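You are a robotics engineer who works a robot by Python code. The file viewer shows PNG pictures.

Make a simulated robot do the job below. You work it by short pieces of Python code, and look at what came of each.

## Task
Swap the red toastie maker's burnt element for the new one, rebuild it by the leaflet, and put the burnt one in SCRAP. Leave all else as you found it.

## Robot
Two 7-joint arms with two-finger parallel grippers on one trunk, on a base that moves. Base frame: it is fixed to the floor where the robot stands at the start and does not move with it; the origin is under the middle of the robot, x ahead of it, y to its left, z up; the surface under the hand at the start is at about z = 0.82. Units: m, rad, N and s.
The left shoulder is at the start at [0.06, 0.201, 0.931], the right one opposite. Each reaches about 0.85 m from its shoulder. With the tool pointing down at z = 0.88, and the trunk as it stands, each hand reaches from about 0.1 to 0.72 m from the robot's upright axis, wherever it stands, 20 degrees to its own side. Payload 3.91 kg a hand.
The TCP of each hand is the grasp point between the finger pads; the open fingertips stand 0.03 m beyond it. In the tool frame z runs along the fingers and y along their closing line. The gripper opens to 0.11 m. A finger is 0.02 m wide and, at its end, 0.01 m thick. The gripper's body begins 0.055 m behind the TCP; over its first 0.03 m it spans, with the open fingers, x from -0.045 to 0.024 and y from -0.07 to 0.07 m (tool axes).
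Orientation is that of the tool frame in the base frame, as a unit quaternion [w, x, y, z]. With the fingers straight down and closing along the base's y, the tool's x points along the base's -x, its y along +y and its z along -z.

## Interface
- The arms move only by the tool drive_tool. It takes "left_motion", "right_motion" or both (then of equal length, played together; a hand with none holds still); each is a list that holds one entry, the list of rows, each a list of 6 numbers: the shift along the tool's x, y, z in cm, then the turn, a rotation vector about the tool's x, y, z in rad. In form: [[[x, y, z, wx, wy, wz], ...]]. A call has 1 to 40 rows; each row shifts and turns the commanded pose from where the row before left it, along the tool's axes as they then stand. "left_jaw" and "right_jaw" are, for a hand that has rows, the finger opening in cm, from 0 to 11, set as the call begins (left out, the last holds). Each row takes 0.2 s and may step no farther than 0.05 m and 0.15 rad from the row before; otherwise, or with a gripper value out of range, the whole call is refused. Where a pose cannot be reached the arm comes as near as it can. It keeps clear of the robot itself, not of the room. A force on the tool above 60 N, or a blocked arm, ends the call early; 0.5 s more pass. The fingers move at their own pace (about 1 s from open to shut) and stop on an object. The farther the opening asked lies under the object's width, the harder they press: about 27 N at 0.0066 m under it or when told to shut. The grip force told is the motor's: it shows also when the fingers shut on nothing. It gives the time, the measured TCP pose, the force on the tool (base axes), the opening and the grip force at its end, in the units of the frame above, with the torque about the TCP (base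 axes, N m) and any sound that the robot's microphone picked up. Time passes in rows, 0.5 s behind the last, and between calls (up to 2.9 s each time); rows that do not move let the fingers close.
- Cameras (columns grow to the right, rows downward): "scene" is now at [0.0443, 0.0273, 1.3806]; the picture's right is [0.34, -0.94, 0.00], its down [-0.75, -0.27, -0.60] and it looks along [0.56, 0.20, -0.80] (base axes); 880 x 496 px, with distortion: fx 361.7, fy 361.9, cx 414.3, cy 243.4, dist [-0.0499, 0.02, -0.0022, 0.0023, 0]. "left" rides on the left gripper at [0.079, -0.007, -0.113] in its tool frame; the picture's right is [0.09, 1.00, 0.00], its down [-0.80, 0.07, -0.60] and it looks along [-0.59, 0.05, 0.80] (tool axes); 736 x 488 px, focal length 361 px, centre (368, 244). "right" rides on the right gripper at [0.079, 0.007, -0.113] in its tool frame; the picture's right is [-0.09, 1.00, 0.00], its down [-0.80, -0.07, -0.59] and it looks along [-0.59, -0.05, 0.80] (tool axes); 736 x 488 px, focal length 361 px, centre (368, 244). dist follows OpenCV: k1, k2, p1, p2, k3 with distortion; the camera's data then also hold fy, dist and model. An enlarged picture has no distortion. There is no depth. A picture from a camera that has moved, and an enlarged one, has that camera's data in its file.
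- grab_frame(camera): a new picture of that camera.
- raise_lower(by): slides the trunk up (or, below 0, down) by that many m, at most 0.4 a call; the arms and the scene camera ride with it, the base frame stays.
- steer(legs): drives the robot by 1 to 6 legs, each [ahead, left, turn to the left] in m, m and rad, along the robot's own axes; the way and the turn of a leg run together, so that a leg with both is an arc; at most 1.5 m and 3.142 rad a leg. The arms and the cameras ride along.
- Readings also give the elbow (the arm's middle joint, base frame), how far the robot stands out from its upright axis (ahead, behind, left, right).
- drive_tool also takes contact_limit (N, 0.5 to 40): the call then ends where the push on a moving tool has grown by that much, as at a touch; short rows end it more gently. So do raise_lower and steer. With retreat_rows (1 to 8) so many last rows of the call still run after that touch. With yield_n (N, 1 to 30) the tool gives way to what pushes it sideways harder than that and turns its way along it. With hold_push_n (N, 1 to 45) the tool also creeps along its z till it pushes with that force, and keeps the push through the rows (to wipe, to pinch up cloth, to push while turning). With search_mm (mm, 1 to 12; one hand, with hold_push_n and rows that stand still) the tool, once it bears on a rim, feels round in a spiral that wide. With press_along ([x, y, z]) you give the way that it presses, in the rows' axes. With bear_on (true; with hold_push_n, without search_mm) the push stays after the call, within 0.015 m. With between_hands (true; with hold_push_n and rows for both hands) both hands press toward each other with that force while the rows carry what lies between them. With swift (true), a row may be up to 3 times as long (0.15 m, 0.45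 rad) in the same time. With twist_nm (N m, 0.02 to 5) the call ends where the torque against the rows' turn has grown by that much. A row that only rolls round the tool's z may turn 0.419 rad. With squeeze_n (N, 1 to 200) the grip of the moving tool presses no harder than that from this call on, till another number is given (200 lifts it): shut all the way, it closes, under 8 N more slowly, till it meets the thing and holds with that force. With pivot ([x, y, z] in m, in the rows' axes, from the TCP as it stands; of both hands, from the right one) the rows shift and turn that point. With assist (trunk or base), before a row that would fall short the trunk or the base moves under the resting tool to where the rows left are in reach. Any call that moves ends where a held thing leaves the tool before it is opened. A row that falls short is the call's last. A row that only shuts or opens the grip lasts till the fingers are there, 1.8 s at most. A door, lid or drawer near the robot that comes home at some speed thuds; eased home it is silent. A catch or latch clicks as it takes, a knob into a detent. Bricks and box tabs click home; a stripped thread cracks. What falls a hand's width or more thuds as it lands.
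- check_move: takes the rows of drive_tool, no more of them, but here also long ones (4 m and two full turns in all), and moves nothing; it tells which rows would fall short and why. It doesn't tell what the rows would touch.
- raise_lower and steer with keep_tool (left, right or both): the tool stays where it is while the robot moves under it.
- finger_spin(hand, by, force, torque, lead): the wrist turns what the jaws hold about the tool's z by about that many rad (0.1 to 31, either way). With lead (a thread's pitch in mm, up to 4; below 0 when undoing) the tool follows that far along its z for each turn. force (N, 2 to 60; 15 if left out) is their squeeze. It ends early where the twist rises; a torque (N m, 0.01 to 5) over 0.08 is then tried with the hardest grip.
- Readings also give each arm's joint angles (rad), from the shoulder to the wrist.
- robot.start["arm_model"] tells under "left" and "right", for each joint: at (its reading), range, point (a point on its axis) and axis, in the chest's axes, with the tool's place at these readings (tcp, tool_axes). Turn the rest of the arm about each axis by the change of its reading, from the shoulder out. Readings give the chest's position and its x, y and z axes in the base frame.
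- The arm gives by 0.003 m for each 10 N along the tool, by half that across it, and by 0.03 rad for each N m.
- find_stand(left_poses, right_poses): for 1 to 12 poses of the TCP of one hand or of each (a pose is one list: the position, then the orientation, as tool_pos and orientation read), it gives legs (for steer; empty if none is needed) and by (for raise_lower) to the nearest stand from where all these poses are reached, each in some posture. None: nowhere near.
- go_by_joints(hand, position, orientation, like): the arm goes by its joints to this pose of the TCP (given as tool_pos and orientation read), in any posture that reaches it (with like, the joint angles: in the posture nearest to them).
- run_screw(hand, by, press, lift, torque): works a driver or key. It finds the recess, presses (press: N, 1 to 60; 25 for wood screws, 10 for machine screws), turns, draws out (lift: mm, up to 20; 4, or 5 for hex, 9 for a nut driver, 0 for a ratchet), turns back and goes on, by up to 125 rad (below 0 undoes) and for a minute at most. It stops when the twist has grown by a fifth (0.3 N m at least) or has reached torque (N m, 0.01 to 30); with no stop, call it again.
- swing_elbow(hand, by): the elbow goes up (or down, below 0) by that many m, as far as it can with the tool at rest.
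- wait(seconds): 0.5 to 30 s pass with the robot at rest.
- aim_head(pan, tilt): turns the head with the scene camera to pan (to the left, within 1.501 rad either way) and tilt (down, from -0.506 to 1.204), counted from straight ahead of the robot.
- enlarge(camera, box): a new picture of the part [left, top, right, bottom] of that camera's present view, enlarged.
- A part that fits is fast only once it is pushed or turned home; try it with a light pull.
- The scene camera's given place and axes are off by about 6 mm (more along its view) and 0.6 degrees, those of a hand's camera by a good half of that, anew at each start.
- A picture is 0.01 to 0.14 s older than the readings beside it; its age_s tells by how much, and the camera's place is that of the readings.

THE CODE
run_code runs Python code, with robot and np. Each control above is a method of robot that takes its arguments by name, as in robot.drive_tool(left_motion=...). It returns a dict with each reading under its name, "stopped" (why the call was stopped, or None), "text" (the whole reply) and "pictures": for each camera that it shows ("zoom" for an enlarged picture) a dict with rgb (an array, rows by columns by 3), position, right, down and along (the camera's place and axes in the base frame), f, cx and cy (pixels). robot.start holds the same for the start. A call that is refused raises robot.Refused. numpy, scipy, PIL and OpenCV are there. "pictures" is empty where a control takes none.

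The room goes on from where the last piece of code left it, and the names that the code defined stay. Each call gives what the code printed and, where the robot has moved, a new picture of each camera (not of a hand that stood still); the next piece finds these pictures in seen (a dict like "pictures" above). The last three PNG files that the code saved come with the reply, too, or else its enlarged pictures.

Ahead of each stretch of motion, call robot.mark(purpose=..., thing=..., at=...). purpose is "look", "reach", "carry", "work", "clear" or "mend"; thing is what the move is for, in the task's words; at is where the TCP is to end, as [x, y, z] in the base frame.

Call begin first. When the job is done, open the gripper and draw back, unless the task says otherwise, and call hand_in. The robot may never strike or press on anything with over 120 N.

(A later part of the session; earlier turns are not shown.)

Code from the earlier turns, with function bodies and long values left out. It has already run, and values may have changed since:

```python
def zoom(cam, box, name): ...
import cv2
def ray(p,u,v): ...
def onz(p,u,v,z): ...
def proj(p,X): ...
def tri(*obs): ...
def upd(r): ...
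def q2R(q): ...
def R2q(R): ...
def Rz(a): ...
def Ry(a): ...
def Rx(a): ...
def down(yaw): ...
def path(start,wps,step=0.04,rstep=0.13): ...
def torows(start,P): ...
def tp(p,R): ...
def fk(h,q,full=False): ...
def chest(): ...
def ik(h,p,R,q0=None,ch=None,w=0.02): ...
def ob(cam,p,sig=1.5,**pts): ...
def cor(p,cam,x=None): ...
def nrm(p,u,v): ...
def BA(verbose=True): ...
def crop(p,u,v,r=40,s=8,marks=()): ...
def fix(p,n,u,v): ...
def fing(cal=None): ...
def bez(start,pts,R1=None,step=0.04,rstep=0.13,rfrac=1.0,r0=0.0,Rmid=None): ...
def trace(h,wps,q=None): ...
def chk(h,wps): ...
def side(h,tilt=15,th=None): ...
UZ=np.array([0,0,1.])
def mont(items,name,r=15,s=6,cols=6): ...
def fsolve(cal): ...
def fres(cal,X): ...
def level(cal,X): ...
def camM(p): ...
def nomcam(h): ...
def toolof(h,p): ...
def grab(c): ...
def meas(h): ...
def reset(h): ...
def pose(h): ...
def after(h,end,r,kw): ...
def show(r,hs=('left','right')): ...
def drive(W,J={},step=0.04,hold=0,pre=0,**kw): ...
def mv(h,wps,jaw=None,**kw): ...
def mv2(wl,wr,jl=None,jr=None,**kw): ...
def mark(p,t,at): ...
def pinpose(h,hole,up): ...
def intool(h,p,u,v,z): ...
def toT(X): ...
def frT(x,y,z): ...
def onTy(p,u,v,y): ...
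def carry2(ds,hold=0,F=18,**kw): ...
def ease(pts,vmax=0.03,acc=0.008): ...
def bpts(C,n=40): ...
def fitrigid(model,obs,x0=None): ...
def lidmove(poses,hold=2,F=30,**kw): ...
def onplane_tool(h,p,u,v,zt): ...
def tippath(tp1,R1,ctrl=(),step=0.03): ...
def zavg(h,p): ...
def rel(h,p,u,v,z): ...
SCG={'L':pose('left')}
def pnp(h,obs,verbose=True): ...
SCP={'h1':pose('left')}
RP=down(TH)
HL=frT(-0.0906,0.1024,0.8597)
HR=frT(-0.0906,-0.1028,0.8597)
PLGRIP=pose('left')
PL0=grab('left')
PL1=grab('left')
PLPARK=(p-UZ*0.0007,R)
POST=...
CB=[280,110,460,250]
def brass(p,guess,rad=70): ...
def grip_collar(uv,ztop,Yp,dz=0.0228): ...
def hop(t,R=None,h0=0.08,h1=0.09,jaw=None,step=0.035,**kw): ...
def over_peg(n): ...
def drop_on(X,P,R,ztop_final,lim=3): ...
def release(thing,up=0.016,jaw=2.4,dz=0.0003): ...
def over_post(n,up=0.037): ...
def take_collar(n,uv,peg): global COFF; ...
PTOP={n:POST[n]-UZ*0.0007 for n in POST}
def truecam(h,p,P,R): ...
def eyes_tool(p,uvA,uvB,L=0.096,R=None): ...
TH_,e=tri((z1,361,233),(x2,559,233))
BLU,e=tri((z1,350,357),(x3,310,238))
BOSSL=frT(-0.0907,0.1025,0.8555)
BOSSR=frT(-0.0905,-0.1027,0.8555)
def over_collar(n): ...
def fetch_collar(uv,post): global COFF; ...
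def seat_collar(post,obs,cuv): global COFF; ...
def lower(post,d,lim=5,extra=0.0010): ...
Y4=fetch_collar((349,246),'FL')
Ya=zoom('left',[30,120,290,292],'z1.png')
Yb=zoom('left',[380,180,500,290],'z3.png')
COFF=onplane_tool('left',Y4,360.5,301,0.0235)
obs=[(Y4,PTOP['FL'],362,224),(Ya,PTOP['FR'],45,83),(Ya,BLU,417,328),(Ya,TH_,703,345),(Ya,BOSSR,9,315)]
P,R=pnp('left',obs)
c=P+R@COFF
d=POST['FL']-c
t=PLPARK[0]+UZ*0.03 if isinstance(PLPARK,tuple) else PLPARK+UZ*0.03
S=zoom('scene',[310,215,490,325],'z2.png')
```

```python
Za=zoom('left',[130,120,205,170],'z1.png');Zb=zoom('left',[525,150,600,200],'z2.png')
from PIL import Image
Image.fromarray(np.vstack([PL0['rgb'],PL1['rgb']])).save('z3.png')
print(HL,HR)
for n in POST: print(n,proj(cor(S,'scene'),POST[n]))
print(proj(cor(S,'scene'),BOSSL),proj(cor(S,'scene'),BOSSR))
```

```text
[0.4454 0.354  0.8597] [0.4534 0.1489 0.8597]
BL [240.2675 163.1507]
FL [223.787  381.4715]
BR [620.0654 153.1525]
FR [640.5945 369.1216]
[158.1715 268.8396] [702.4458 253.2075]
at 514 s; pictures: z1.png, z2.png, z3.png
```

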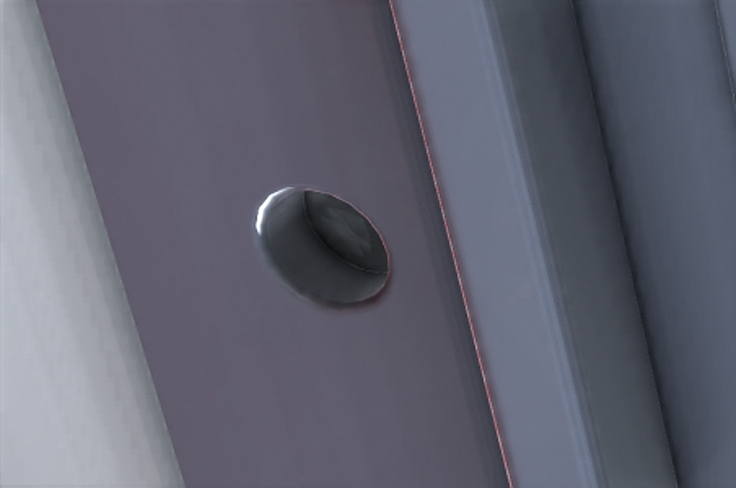

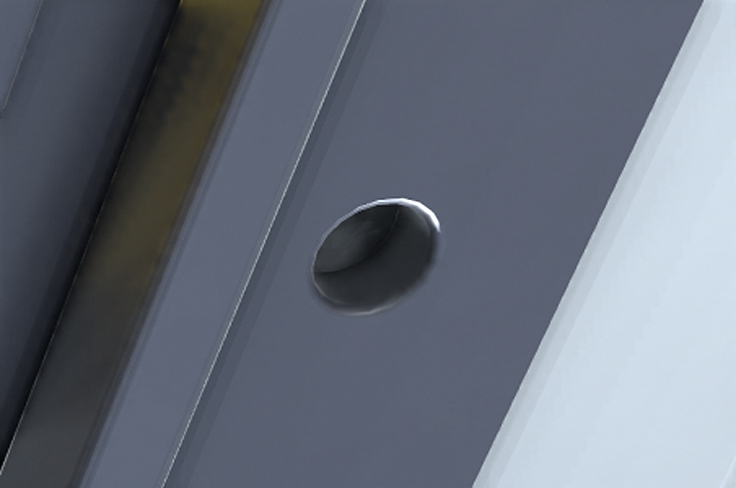

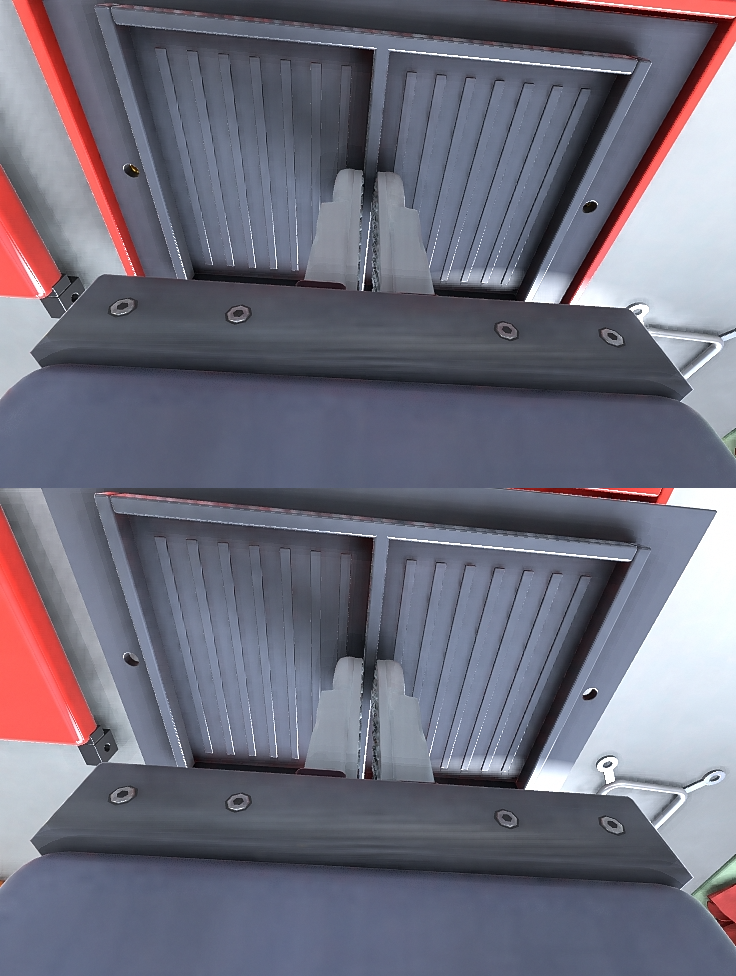

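```python
from scipy.optimize import brentq
DH=np.linalg.norm(HL-HR)
def holes_tool(pa,ua,pb,ub):
    f=lambda z:np.linalg.norm(onplane_tool('left',pa,*ua,z)-onplane_tool('left',pb,*ub,z))-DH
    z=brentq(f,0.0,0.15);a=onplane_tool('left',pa,*ua,z);b=onplane_tool('left',pb,*ub,z)
    return a,b,(a+b)/2,np.degrees(np.arctan2(b[0]-a[0],b[1]-a[1]))
print(holes_tool(Za,(322,247.5),Zb,(375,257)))
print(holes_tool(PL0,(130.5,170),PL0,(589.5,206)))
```

```text
(array([-0.0006, -0.1027,  0.062 ]), array([0.0004, 0.1025, 0.062 ]), array([-0.0001, -0.0001,  0.062 ]), np.float64(0.2698285690943703))
(array([-0.0002, -0.103 ,  0.0326]), array([-0.0003,  0.1022,  0.0326]), array([-0.0002, -0.0004,  0.0326]), np.float64(-0.010801150001575893))
at 514 s; pictures: none, as the robot has not moved
```

```python
p,R=pose('left')
t=p+R@np.array([-0.0001,-0.0001,0.0295]);mark('reach','grill plate',t)
Rg=Rz(0.2)@RP if False else RP
r=mv('left',[(t+UZ*0.008,RP,0.012),(t,RP,0.004)])
r=mv('left',[(None,None)]*3,jaw=0)
Za=zoom('left',[95,145,170,195],'z1.png');Zb=zoom('left',[550,180,625,230],'z2.png')
```

```text
t 515.3 stopped: None
  left [0.4112 0.502  0.8589] est [0.4115 0.5024 0.8584] z [-0.001 -0.004 -1.   ] y [-0.038  0.999 -0.004] F [-0.5, 0.5, 0.4] M [0.0, -0.01, 0.01] gap 0.0258 gf 0.0
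  >> stops so far: 1, the hardest at 77 N
t 516.5 stopped: None
  left [0.4118 0.5019 0.8582] est [0.4115 0.5023 0.8584] z [-0.001 -0.004 -1.   ] y [-0.04   0.999 -0.004] F [0.7, 0.0, -0.3] M [0.0, 0.0, 0.09] gap 0.0046 gf 26.3
  >> left_mean force: [0.07, 0.23, -0.09]
  >> right_mean force: [0.0, -0.19, -0.83]
  >> stops so far: 1, the hardest at 77 N
at 517 s; pictures: scene, left, z1.png, z2.png
```

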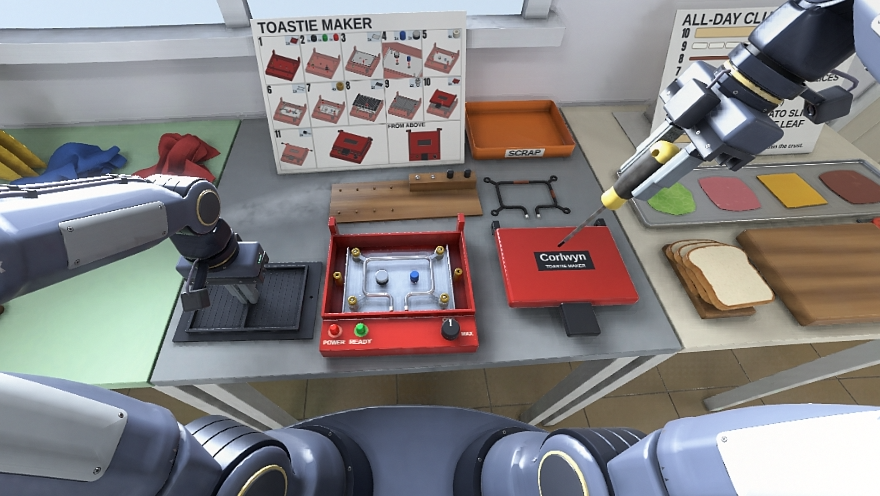

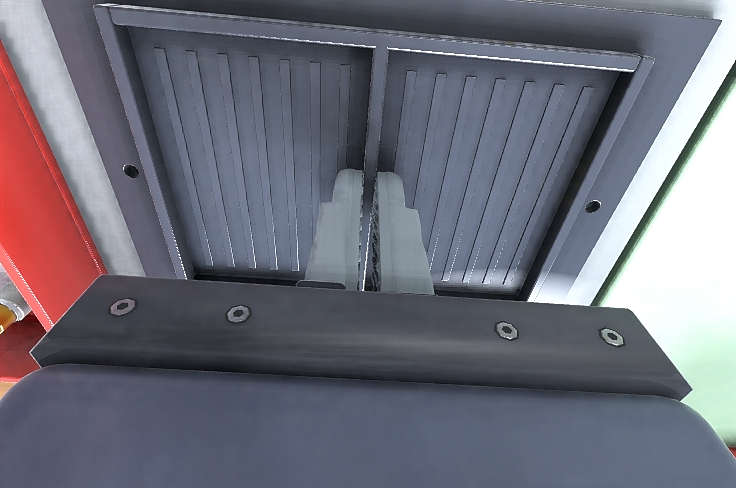

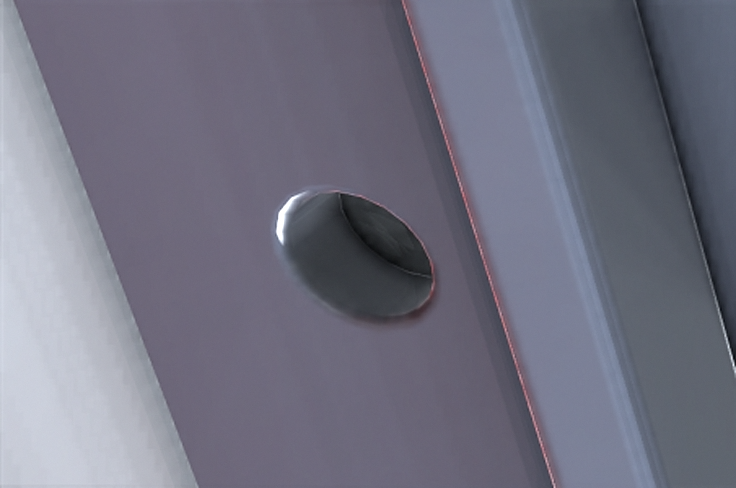

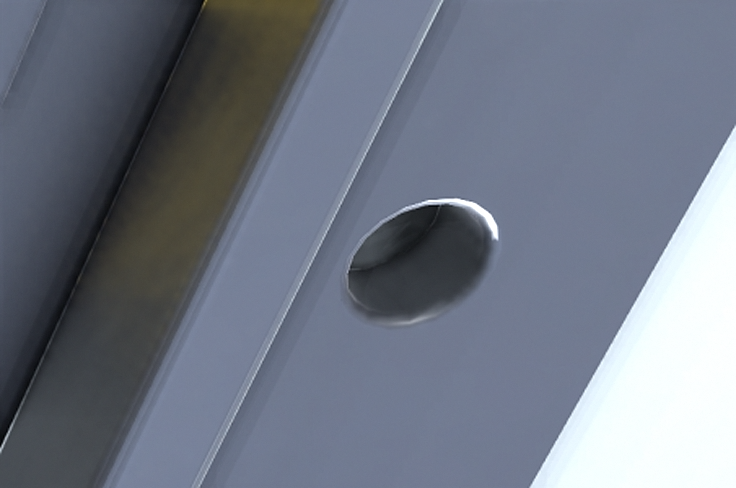

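```python
PH=holes_tool(Za,(354.5,255),Zb,(422,262));print(PH)
p,R=pose('left')
t=PLGRIP[0]+UZ*0.016+np.array([0,0.0003,0]);mark('carry','grill plate',PLGRIP[0])
a=p+UZ*0.04
w=[(p+UZ*0.006,RP,0.006),(a,RP,0.017)]+bez((a,RP),[p+UZ*0.115,t+UZ*0.075,t+UZ*0.018],RP,step=0.025)+[(t,RP,0.006)]
for q in w:print(np.round(q[0],4))
```

```text
(array([-0.0001, -0.1021,  0.0314]), array([0.0001, 0.1031, 0.0314]), array([0.    , 0.0005, 0.0314]), np.float64(0.05304215547386388))
[0.4115 0.5023 0.8644]
[0.4115 0.5023 0.8984]
[0.4128 0.4938 0.9209]
[0.4155 0.475  0.9362]
[0.4188 0.4529 0.9464]
[0.4223 0.4296 0.9535]
[0.4258 0.4058 0.9583]
[0.4293 0.3817 0.9613]
[0.4329 0.3575 0.9627]
[0.4365 0.3332 0.9624]
[0.4401 0.309  0.9601]
[0.4436 0.2852 0.9552]
[0.4469 0.2629 0.9457]
[0.4488 0.25   0.9261]
[0.4488 0.25   0.9081]
at 517 s; pictures: none, as the robot has not moved
```

```python
t=PLGRIP[0]+UZ*0.013+np.array([0,-0.0003,0])
w=[(p+UZ*0.006,RP,0.006),(a,RP,0.017)]+bez((a,RP),[p+UZ*0.105,t+UZ*0.07,t+UZ*0.02],RP,step=0.025)+[(t,RP,0.006)]
r=mv('left',w)
S1=zoom('scene',[310,215,490,325],'z1.png')
Za=zoom('left',[95,145,170,195],'z2.png');Zb=zoom('left',[550,180,625,230],'z3.png')
```

```text
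t 521.0 stopped: None
  left [0.4492 0.2485 0.9054] est [0.4488 0.2494 0.9051] z [-0.003 -0.001 -1.   ] y [-0.039  0.999 -0.   ] F [-0.3, -0.1, -4.2] M [-0.02, 0.01, 0.0] gap 0.0046 gf 26.3
  >> stops so far: 1, the hardest at 77 N
at 521 s; pictures: scene, left, z1.png, z2.png, z3.png
```

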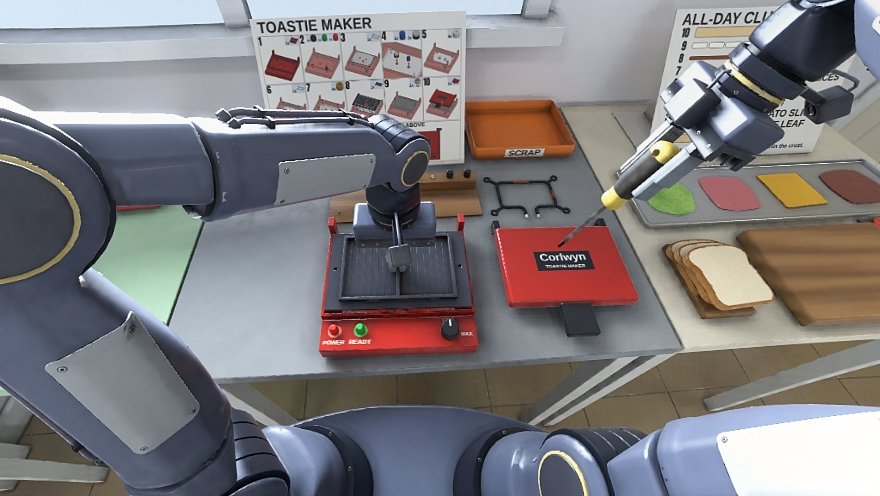

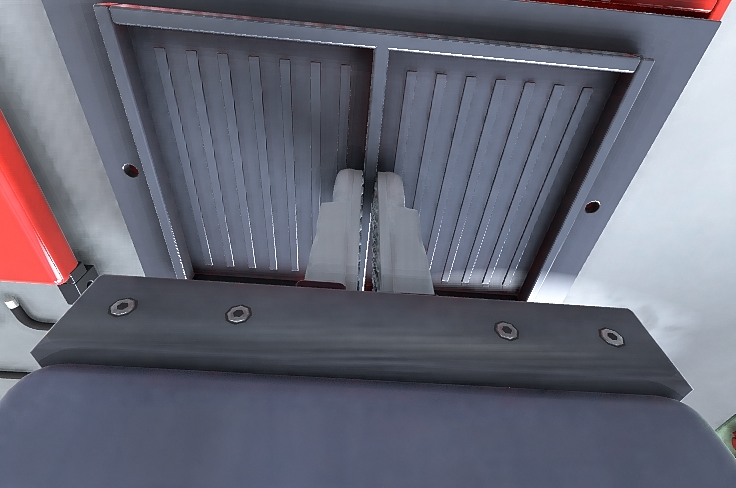

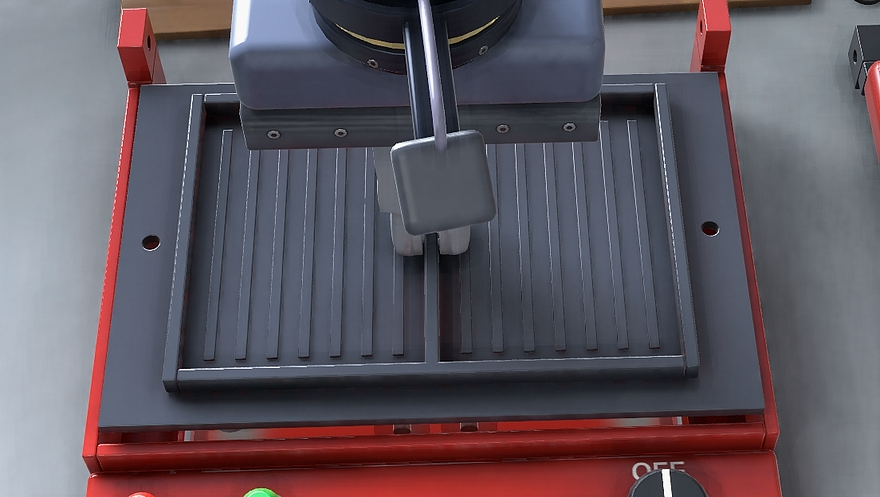

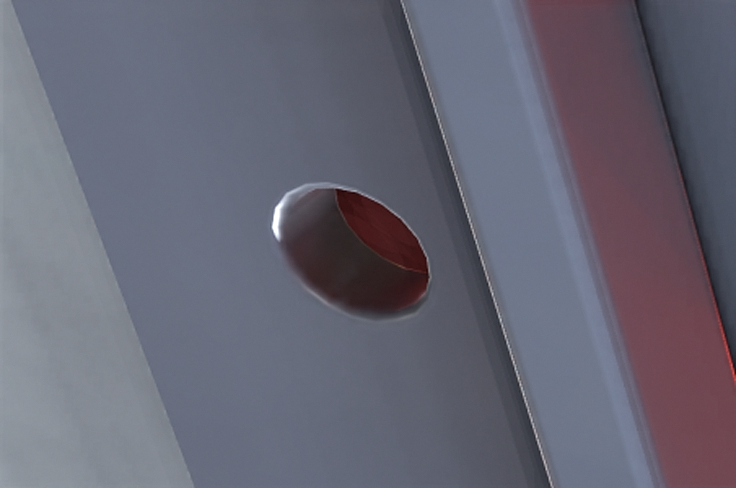

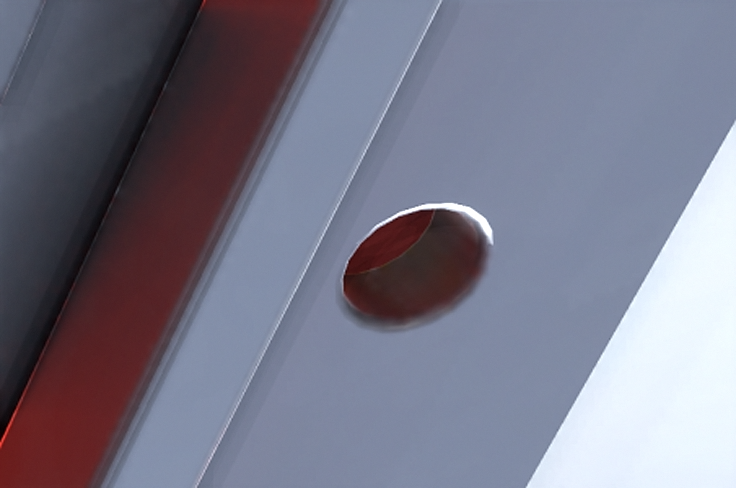

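```python
A1=zoom('scene',[315,255,375,325],'z1.png');A2=zoom('scene',[430,250,490,320],'z2.png')
A3=zoom('left',[620,0,736,77],'z3.png')
for u,v in ((151,242.5),(710,228.5)):
    X=onz(cor(S1,'scene'),u,v,0.8737);print(X,toT(X))
for u,v in ((158.7,270),(703.5,254)):
    X=onz(cor(S,'scene'),u,v,0.8555);print(X,toT(X))
print(S['position'],S1['position'],S['along'],S1['along'])
```

```text
[0.4455 0.3531 0.8737] [-0.0905  0.1015  0.8737]
[0.4529 0.1477 0.8737] [-0.0912 -0.104   0.8737]
[0.4448 0.3538 0.8555] [-0.0912  0.1023  0.8555]
[0.4531 0.1486 0.8555] [-0.0909 -0.1031  0.8555]
[0.1289 0.2225 1.3818] [0.1294 0.2217 1.3816] [ 0.5969 -0.0006 -0.8023] [ 0.5966 -0.0002 -0.8026]
at 521 s; pictures: z1.png, z2.png, z3.png
```

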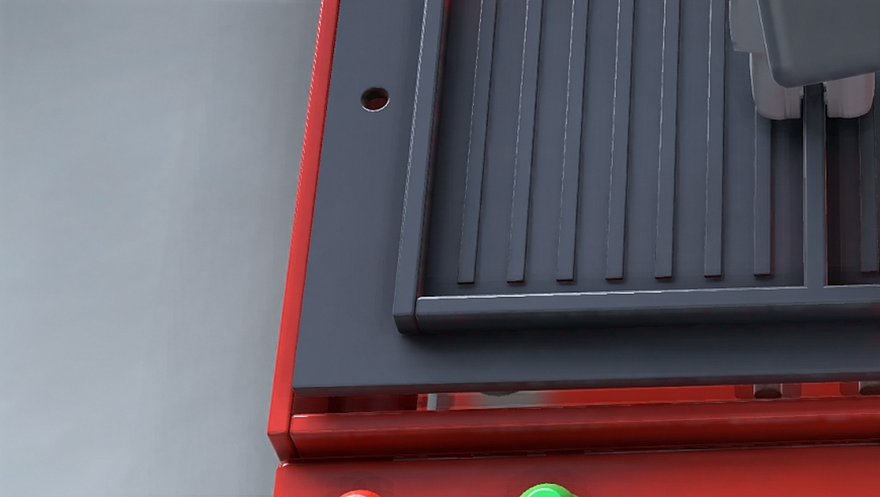

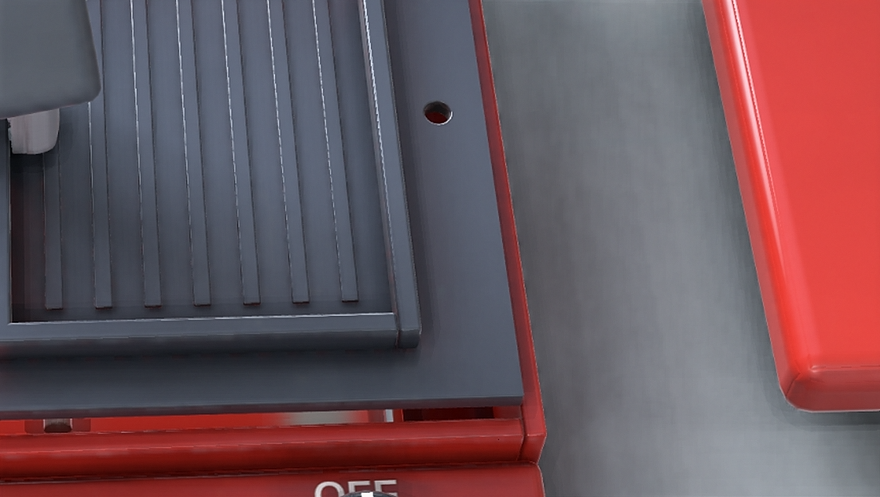

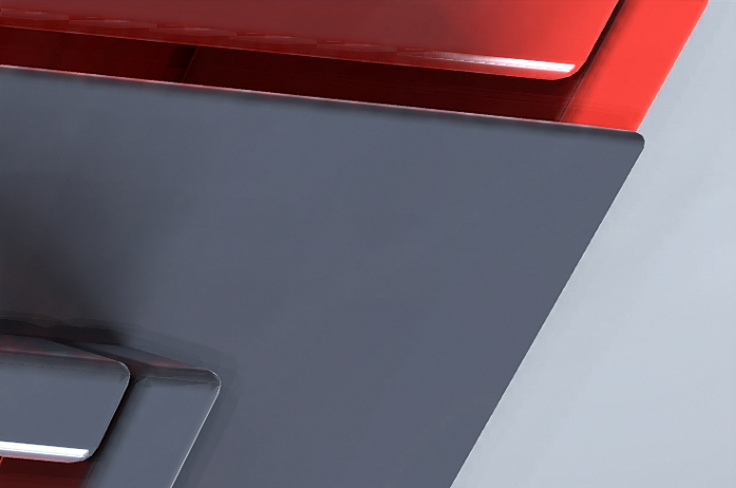

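```python
def shift(a,b,box):
    x0,y0,x1,y1=box
    A=cv2.cvtColor(a['rgb'],cv2.COLOR_RGB2GRAY).astype(np.float32);B=cv2.cvtColor(b['rgb'],cv2.COLOR_RGB2GRAY).astype(np.float32)
    T=A[y0:y1,x0:x1];m=8
    X0,Y0=max(0,x0-m),max(0,y0-m)
    res=cv2.matchTemplate(B[Y0:y1+m,X0:x1+m],T,cv2.TM_CCOEFF_NORMED);_,mx,_,(i,j)=cv2.minMaxLoc(res)
    def sub(l,c,r):return 0.5*(l-r)/(l-2*c+r)
    di=sub(res[j,i-1],res[j,i],res[j,i+1]) if 0<i<res.shape[1]-1 else 0
    dj=sub(res[j-1,i],res[j,i],res[j+1,i]) if 0<j<res.shape[0]-1 else 0
    return round(X0+i+di-x0,2),round(Y0+j+dj-y0,2),round(mx,3)
for bx in ((110,5,170,60),(685,5,745,55),(70,440,140,488),(625,455,790,488)):print(shift(S,S1,bx))
for P_,u,v in ((A1,375,99.5),(A2,437.5,113)):
    uu=(u-P_['cx'])/P_['f'];
    X=onz(cor(P_,'scene'),u,v,0.8737);print(toT(X),proj(cor(S1,'scene'),X))
```

```text
(np.float32(-1.63), np.float32(0.2), 0.904)
(np.float32(-1.07), np.float32(0.16), 0.97)
(np.float32(-1.92), np.float32(0.82), 0.831)
(np.float32(-1.26), np.float32(0.52), 0.918)
[-0.0907  0.1015  0.8737] [151.0663 243.1254]
[-0.0913 -0.1041  0.8737] [710.1161 228.8326]
at 521 s; pictures: none, as the robot has not moved
```

```python
cS=cor(S,'scene')
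for (u,v),(ub,vb) in (((152.6,242.7),(158.7,270)),((711.4,228.4),(703.5,254))):
    for z in (0.8732,0.8737):
        print(z,(toT(onz(cS,ub,vb,0.8555))-toT(onz(cS,u,v,z)))*1000)
# hand camera: front wall inner edge and left wall outer edge vs plate edges
print(onplane_tool('left',A3,644,134,0.0314))
for uv in ((570,79),(708,0),(638,130),(620,0)):print(onplane_tool('left',A3,*uv,0.9051-0.866))
print('ref',onplane_tool('left',PL0,717,20,0.892-0.866))
Image.fromarray(cv2.resize(PL0['rgb'][0:77,620:736],None,fx=6.345,fy=6.345,interpolation=cv2.INTER_CUBIC)).save('z1.png')
```

```text
0.8732 [ -0.8529   0.6449 -17.7   ]
0.8737 [ -0.5316   0.7597 -18.2   ]
0.8732 [ -0.0338   1.1169 -17.7   ]
0.8737 [  0.287    1.0278 -18.2   ]
[0.0736 0.1132 0.0314]
[0.0756 0.1138 0.0391]
[0.0796 0.1189 0.0391]
[0.0736 0.1191 0.0391]
[0.0792 0.1142 0.0391]
ref [0.0738 0.107  0.026 ]
at 521 s; pictures: z1.png
```

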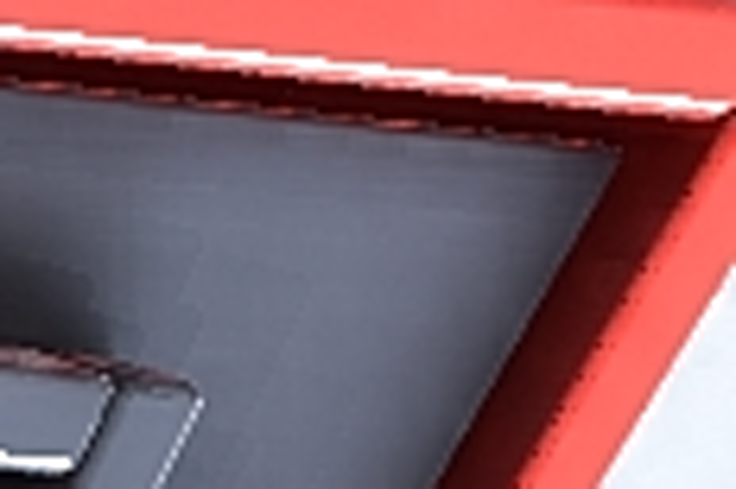

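```python
B1=zoom('scene',[315,298,345,318],'z1.png');B2=zoom('scene',[458,295,488,315],'z2.png')
print(onplane_tool('left',PL0,717.5,23.6,0.0326),onplane_tool('left',PL0,733.5,18.6,0.0263))
```

```text
[0.0728 0.1133 0.0326] [0.0746 0.1123 0.0263]
at 521 s; pictures: z1.png, z2.png
```

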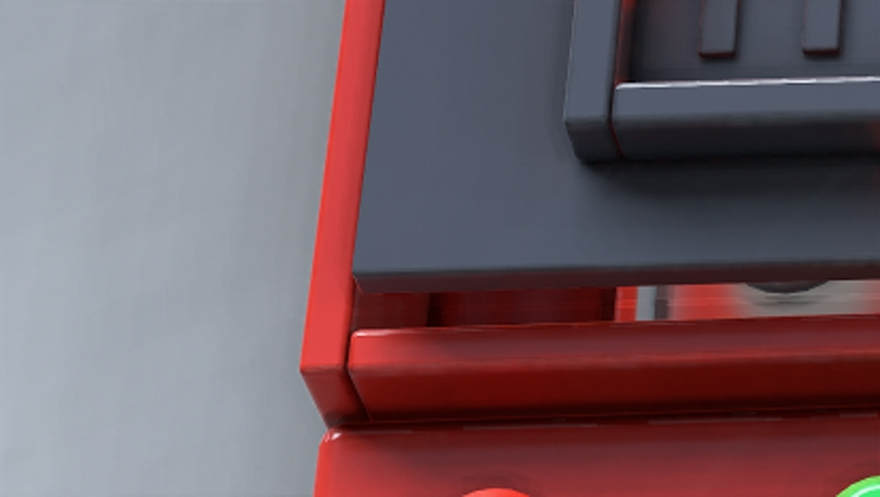

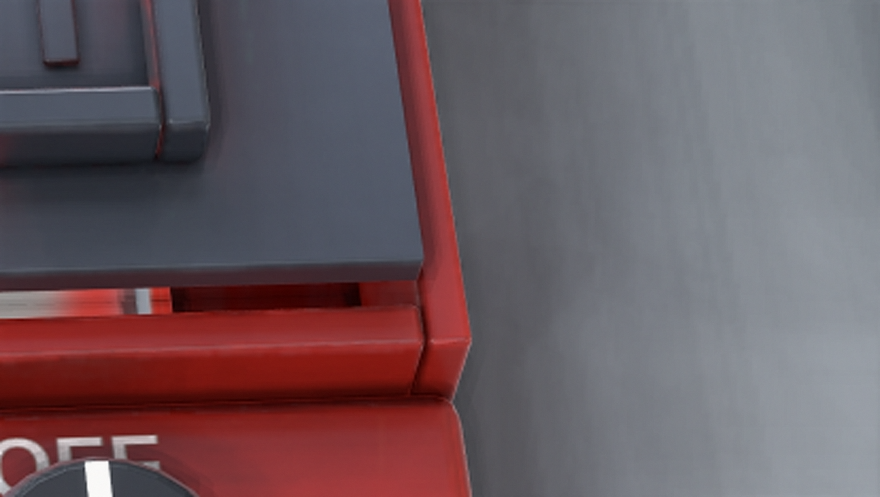

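```python
for zw in (0.865,0.866):
  for zp in (0.8737,0.8745):
    a=toT(onz(cor(B1,'scene'),353,272,zp));b=toT(onz(cor(B1,'scene'),351,329,zw));c=toT(onz(cor(B2,'scene'),423,260,zp));d=toT(onz(cor(B2,'scene'),420,306,zw))
    print(zw,zp,a[:2],b[:2],'|',c[:2],d[:2],' gaps L',((b-a)*1000)[:2].round(1),'R',((d-c)*1000)[:2].round(1))
```

```text
0.865 0.8737 [-0.1639  0.1124] [-0.1662  0.1141] | [-0.1648 -0.1147] [-0.1658 -0.1154]  gaps L [-2.2  1.7] R [-1.  -0.7]
0.865 0.8745 [-0.1643  0.1122] [-0.1662  0.1141] | [-0.1652 -0.1145] [-0.1658 -0.1154]  gaps L [-1.8  1.9] R [-0.6 -0.9]
0.866 0.8737 [-0.1639  0.1124] [-0.1666  0.1139] | [-0.1648 -0.1147] [-0.1663 -0.1152]  gaps L [-2.7  1.4] R [-1.5 -0.5]
0.866 0.8745 [-0.1643  0.1122] [-0.1666  0.1139] | [-0.1652 -0.1145] [-0.1663 -0.1152]  gaps L [-2.3  1.6] R [-1.1 -0.7]
at 521 s; pictures: none, as the robot has not moved
```

```python
p,R=pose('left');RPl=Rz(0.1)@RP
t=p+np.array([-0.0002,0.0007,0]);mark('carry','grill plate',t-UZ*0.014)
r=mv('left',[(t-UZ*0.001,RPl,0.002),(t-UZ*0.0152,RPl,0.002)],contact_limit=6)
print(pose('left')[0]-p)
S2=zoom('scene',[310,215,490,325],'z1.png')
Za=zoom('left',[95,145,170,195],'z2.png');Zb=zoom('left',[550,180,625,230],'z3.png')
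```

```text
t 523.5 stopped: stopped in row 9 (left hand): the force on the tool changed by as much as was asked; the commanded pose now lies on the row's line, as far along as the tool got
  left [0.4489 0.2499 0.8925] est [0.4489 0.2499 0.8925] z [-0.004 -0.001 -1.   ] y [-0.039  0.999 -0.   ] F [-0.3, -0.2, -3.1] M [0.01, -0.01, -0.02] gap 0.0046 gf 27.4
  >> stops so far: 1, the hardest at 77 N
  >> stopped in row 9 (left hand): the force on the tool changed by as much as was asked; the commanded pose now lies on the row's line, as far along as the tool got
[ 0.0001  0.0004 -0.0126]
at 524 s; pictures: scene, left, z1.png, z2.png, z3.png
```

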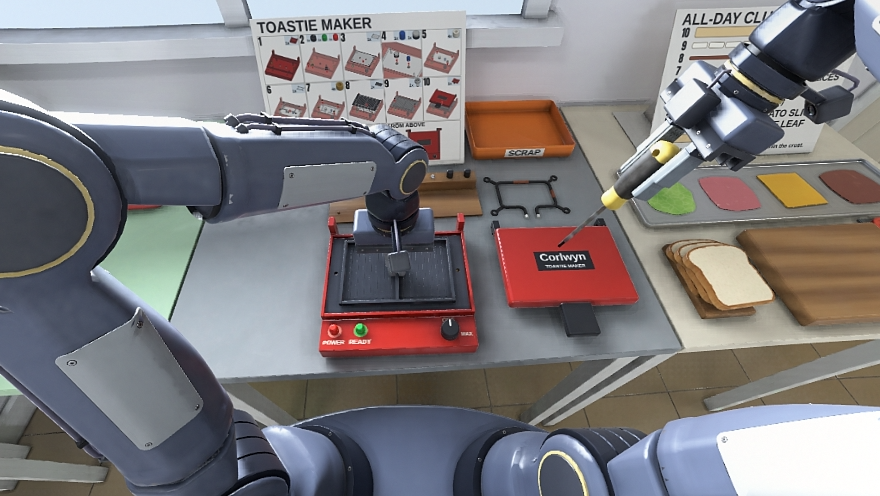

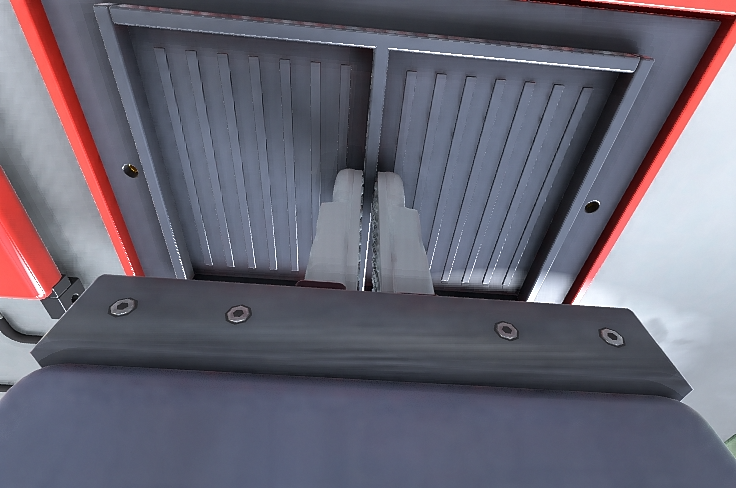

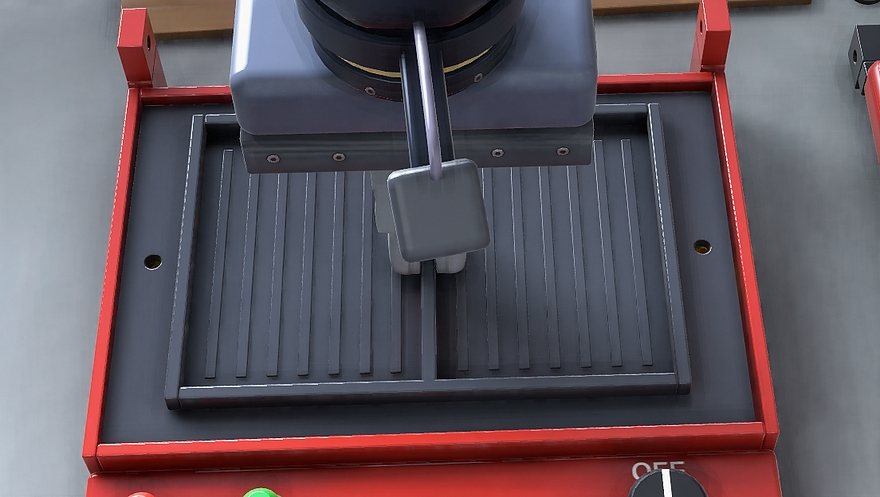

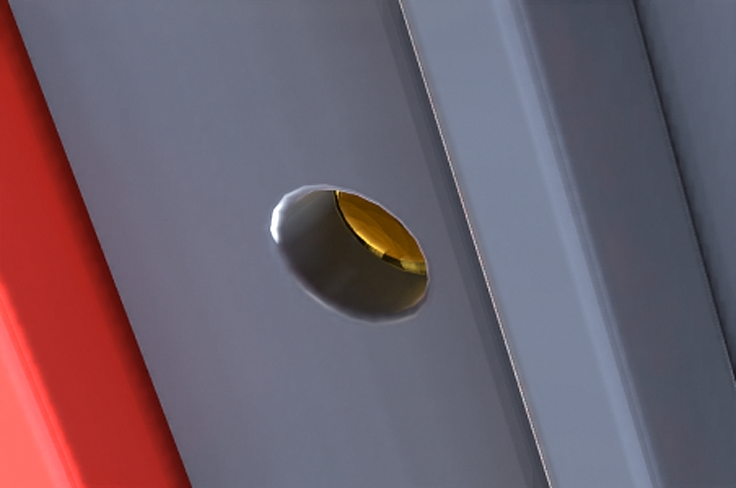

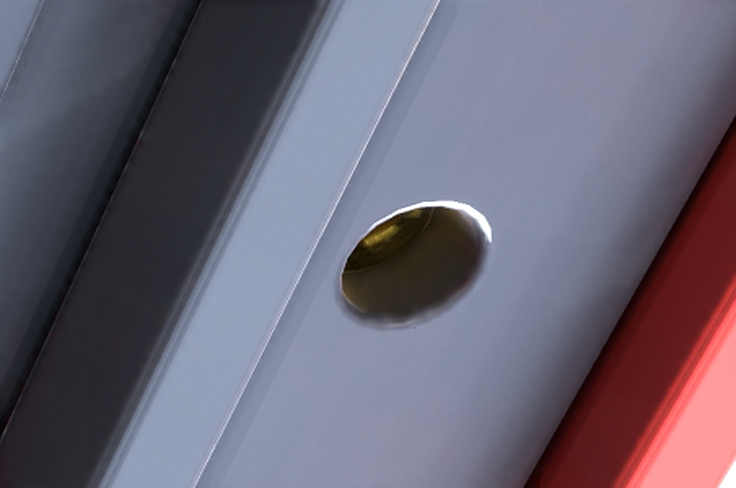

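```python
B1=zoom('scene',[325,262,349,278],'z1.png');B2=zoom('scene',[447,259,471,275],'z2.png')
for bx in ((110,5,170,60),(685,5,745,55),(70,440,140,488),(625,455,790,488)):print(shift(S,S2,bx))
bl=onz(cS,158.7,270,0.8555);br=onz(cS,703.5,254,0.8555)
print(proj(cS,bl+UZ*0.0042),proj(cS,br+UZ*0.0042),proj(cS,bl+UZ*0.0052))
Image.fromarray(np.hstack([cv2.resize(PL0['rgb'][160:180,118:143],None,fx=14,fy=14,interpolation=cv2.INTER_CUBIC),cv2.resize(PL0['rgb'][196:216,577:602],None,fx=14,fy=14,interpolation=cv2.INTER_CUBIC)])).save('z3.png')
```

```text
(np.float32(-1.74), np.float32(0.07), 0.935)
(np.float32(-1.11), np.float32(0.09), 0.967)
(np.float32(-2.03), np.float32(0.63), 0.93)
(np.float32(-1.34), np.float32(0.38), 0.924)
[156.8159 264.108 ] [704.6426 248.0705] [156.3641 262.6955]
at 524 s; pictures: z1.png, z2.png, z3.png
```

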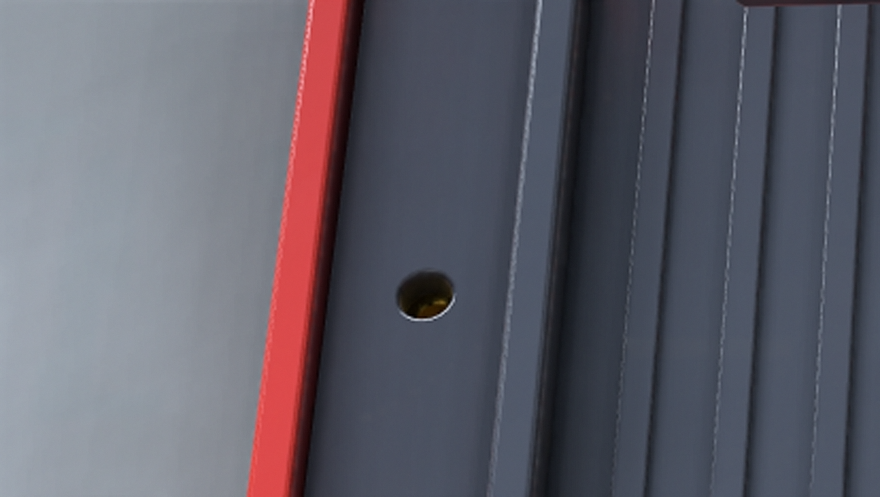

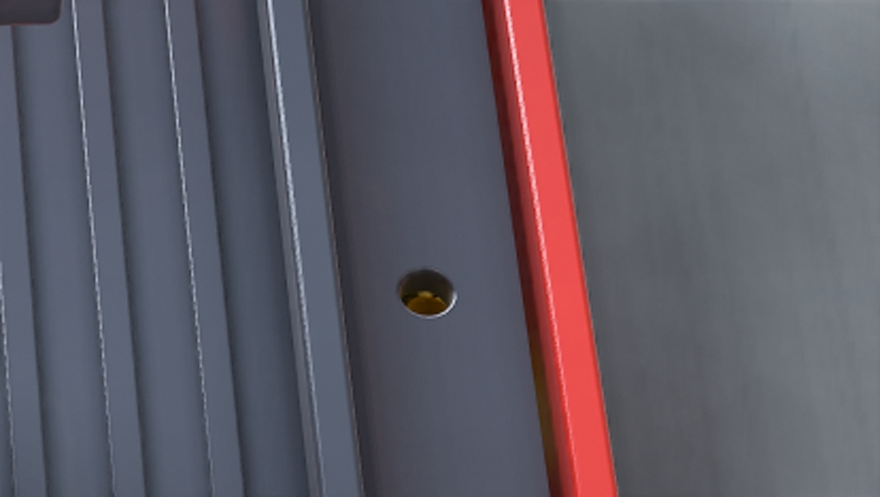

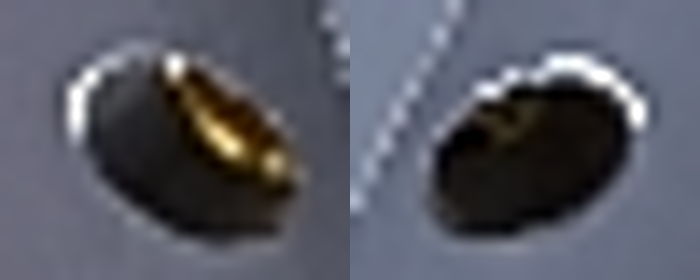

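```python
def toS(Pz,u,v,Sx,sh):
    # pixel of a close zoom -> pixel of the reference zoom S
    d=Pz['along']+(u-Pz['cx'])/Pz['f']*Pz['right']+(v-Pz['cy'])/Pz['f']*Pz['down']
    return np.array([Sx['cx']+Sx['f']*(d@Sx['right'])/(d@Sx['along']),Sx['cy']+Sx['f']*(d@Sx['down'])/(d@Sx['along'])])-sh
a=toS(B1,426,295.5,S2,[-1.88,0.35]);b=toS(B2,427,292.5,S2,[-1.22,0.25]);print(a,b)
for z in (0.8597,0.8602,0.8607,0.8612):
    print(z,((toT(bl)-toT(onz(cS,*a,z)))*1000)[:2].round(2),((toT(br)-toT(onz(cS,*b,z)))*1000)[:2].round(2))
crp=lambda P_,u,v,r=14,k=12:cv2.resize(P_['rgb'][v-r:v+r,u-r:u+r],None,fx=k,fy=k,interpolation=cv2.INTER_CUBIC)
Image.fromarray(np.hstack([crp(S,159,270,22,9),crp(S,703,254,22,9)])).save('z1.png')
Za2=zoom('left',[115,160,145,180],'z2.png');Zb2=zoom('left',[577,196,607,216],'z3.png')
```

```text
[154.969  261.4935] [703.7387 246.5229]
0.8597 [-1.17 -0.79] [-0.7  -0.27]
0.8602 [-0.86 -0.68] [-0.38 -0.35]
0.8607 [-0.54 -0.57] [-0.07 -0.44]
0.8612 [-0.23 -0.45] [ 0.24 -0.52]
at 524 s; pictures: z1.png, z2.png, z3.png
```

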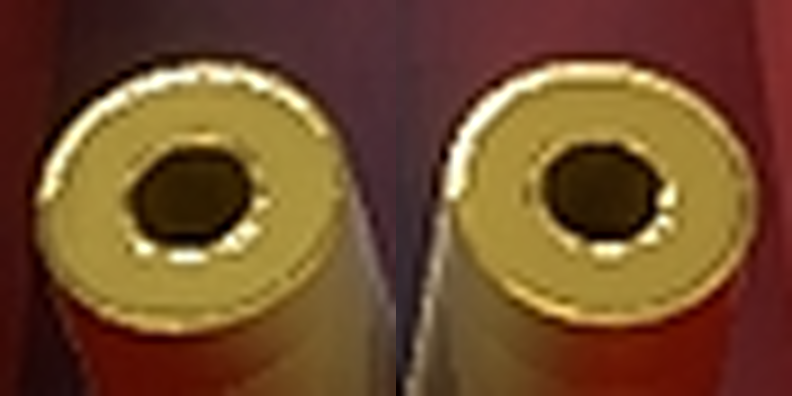

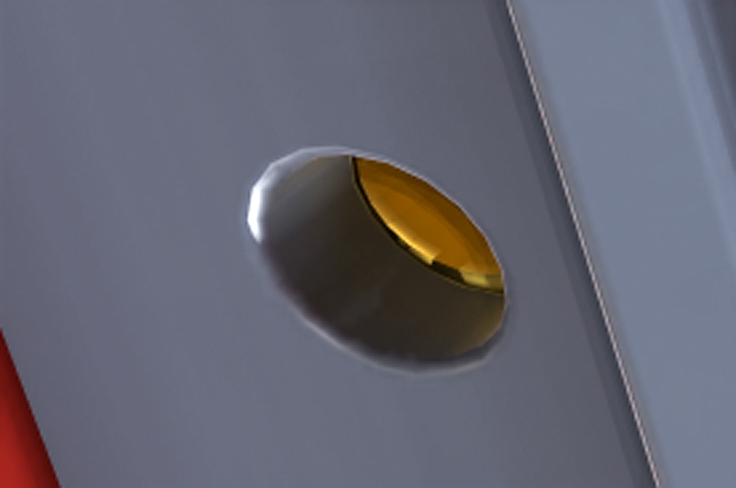

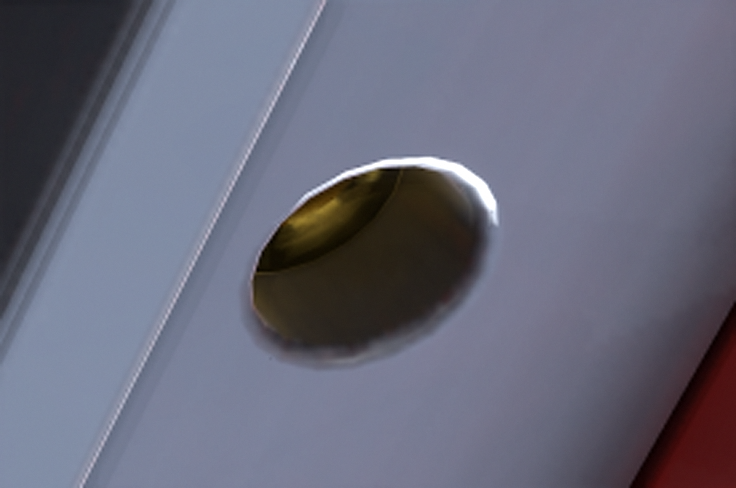

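```python
p,R=pose('left');mark('clear','grill plate',p+UZ*0.02)
t=p+np.array([-0.0002,-0.0002,-0.0007])
r=mv('left',[(t,RPl),(None,None)])
r=mv('left',[(None,None),(None,None),(t+UZ*0.016,RPl,0.016)],jaw=2.0)
print(SCP,SCG)
S2=zoom('scene',[310,215,490,325],'z1.png')
Za=zoom('left',[110,135,185,185],'z2.png');Zb=zoom('left',[540,165,615,215],'z3.png')
```

```text
t 524.1 stopped: None
  left [0.4487 0.2496 0.8923] est [0.4487 0.2497 0.8921] z [ 0.001  0.001 -1.   ] y [-0.046  0.999  0.   ] F [-0.1, -1.0, -0.4] M [0.01, 0.04, 0.06] gap 0.0046 gf 26.7
  >> stops so far: 1, the hardest at 77 N
t 526.0 stopped: None
  left [0.4483 0.248  0.9076] est [0.4486 0.2491 0.9078] z [ 0.  0. -1.] y [-0.045  0.999  0.   ] F [-0.3, 0.1, -0.5] M [-0.01, 0.01, 0.03] gap 0.0197 gf 0.0
  >> stops so far: 1, the hardest at 77 N
{'h1': (array([0.6841, 0.2167, 0.8826]), array([[-0.0364,  0.9993,  0.0027],
       [ 0.9993,  0.0364,  0.0016],
       [ 0.0015,  0.0028, -1.    ]])), 'h2': (array([0.6872, 0.1831, 0.8832]), array([[-0.0378,  0.9993,  0.001 ],
       [ 0.9993,  0.0378,  0.0019],
       [ 0.0019,  0.0011, -1.    ]]))} {'L': (array([0.4455, 0.3532, 0.8903]), array([[-0.0381,  0.9993, -0.0003],
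       [ 0.9993,  0.0381, -0.0005],
       [-0.0004, -0.0004, -1.    ]])), 'R': (array([0.454 , 0.1466, 0.8907]), array([[-0.0382,  0.9993,  0.0009],
       [ 0.9993,  0.0382,  0.0015],
       [ 0.0014,  0.001 , -1.    ]]))}
at 526 s; pictures: scene, left, z1.png, z2.png, z3.png
```

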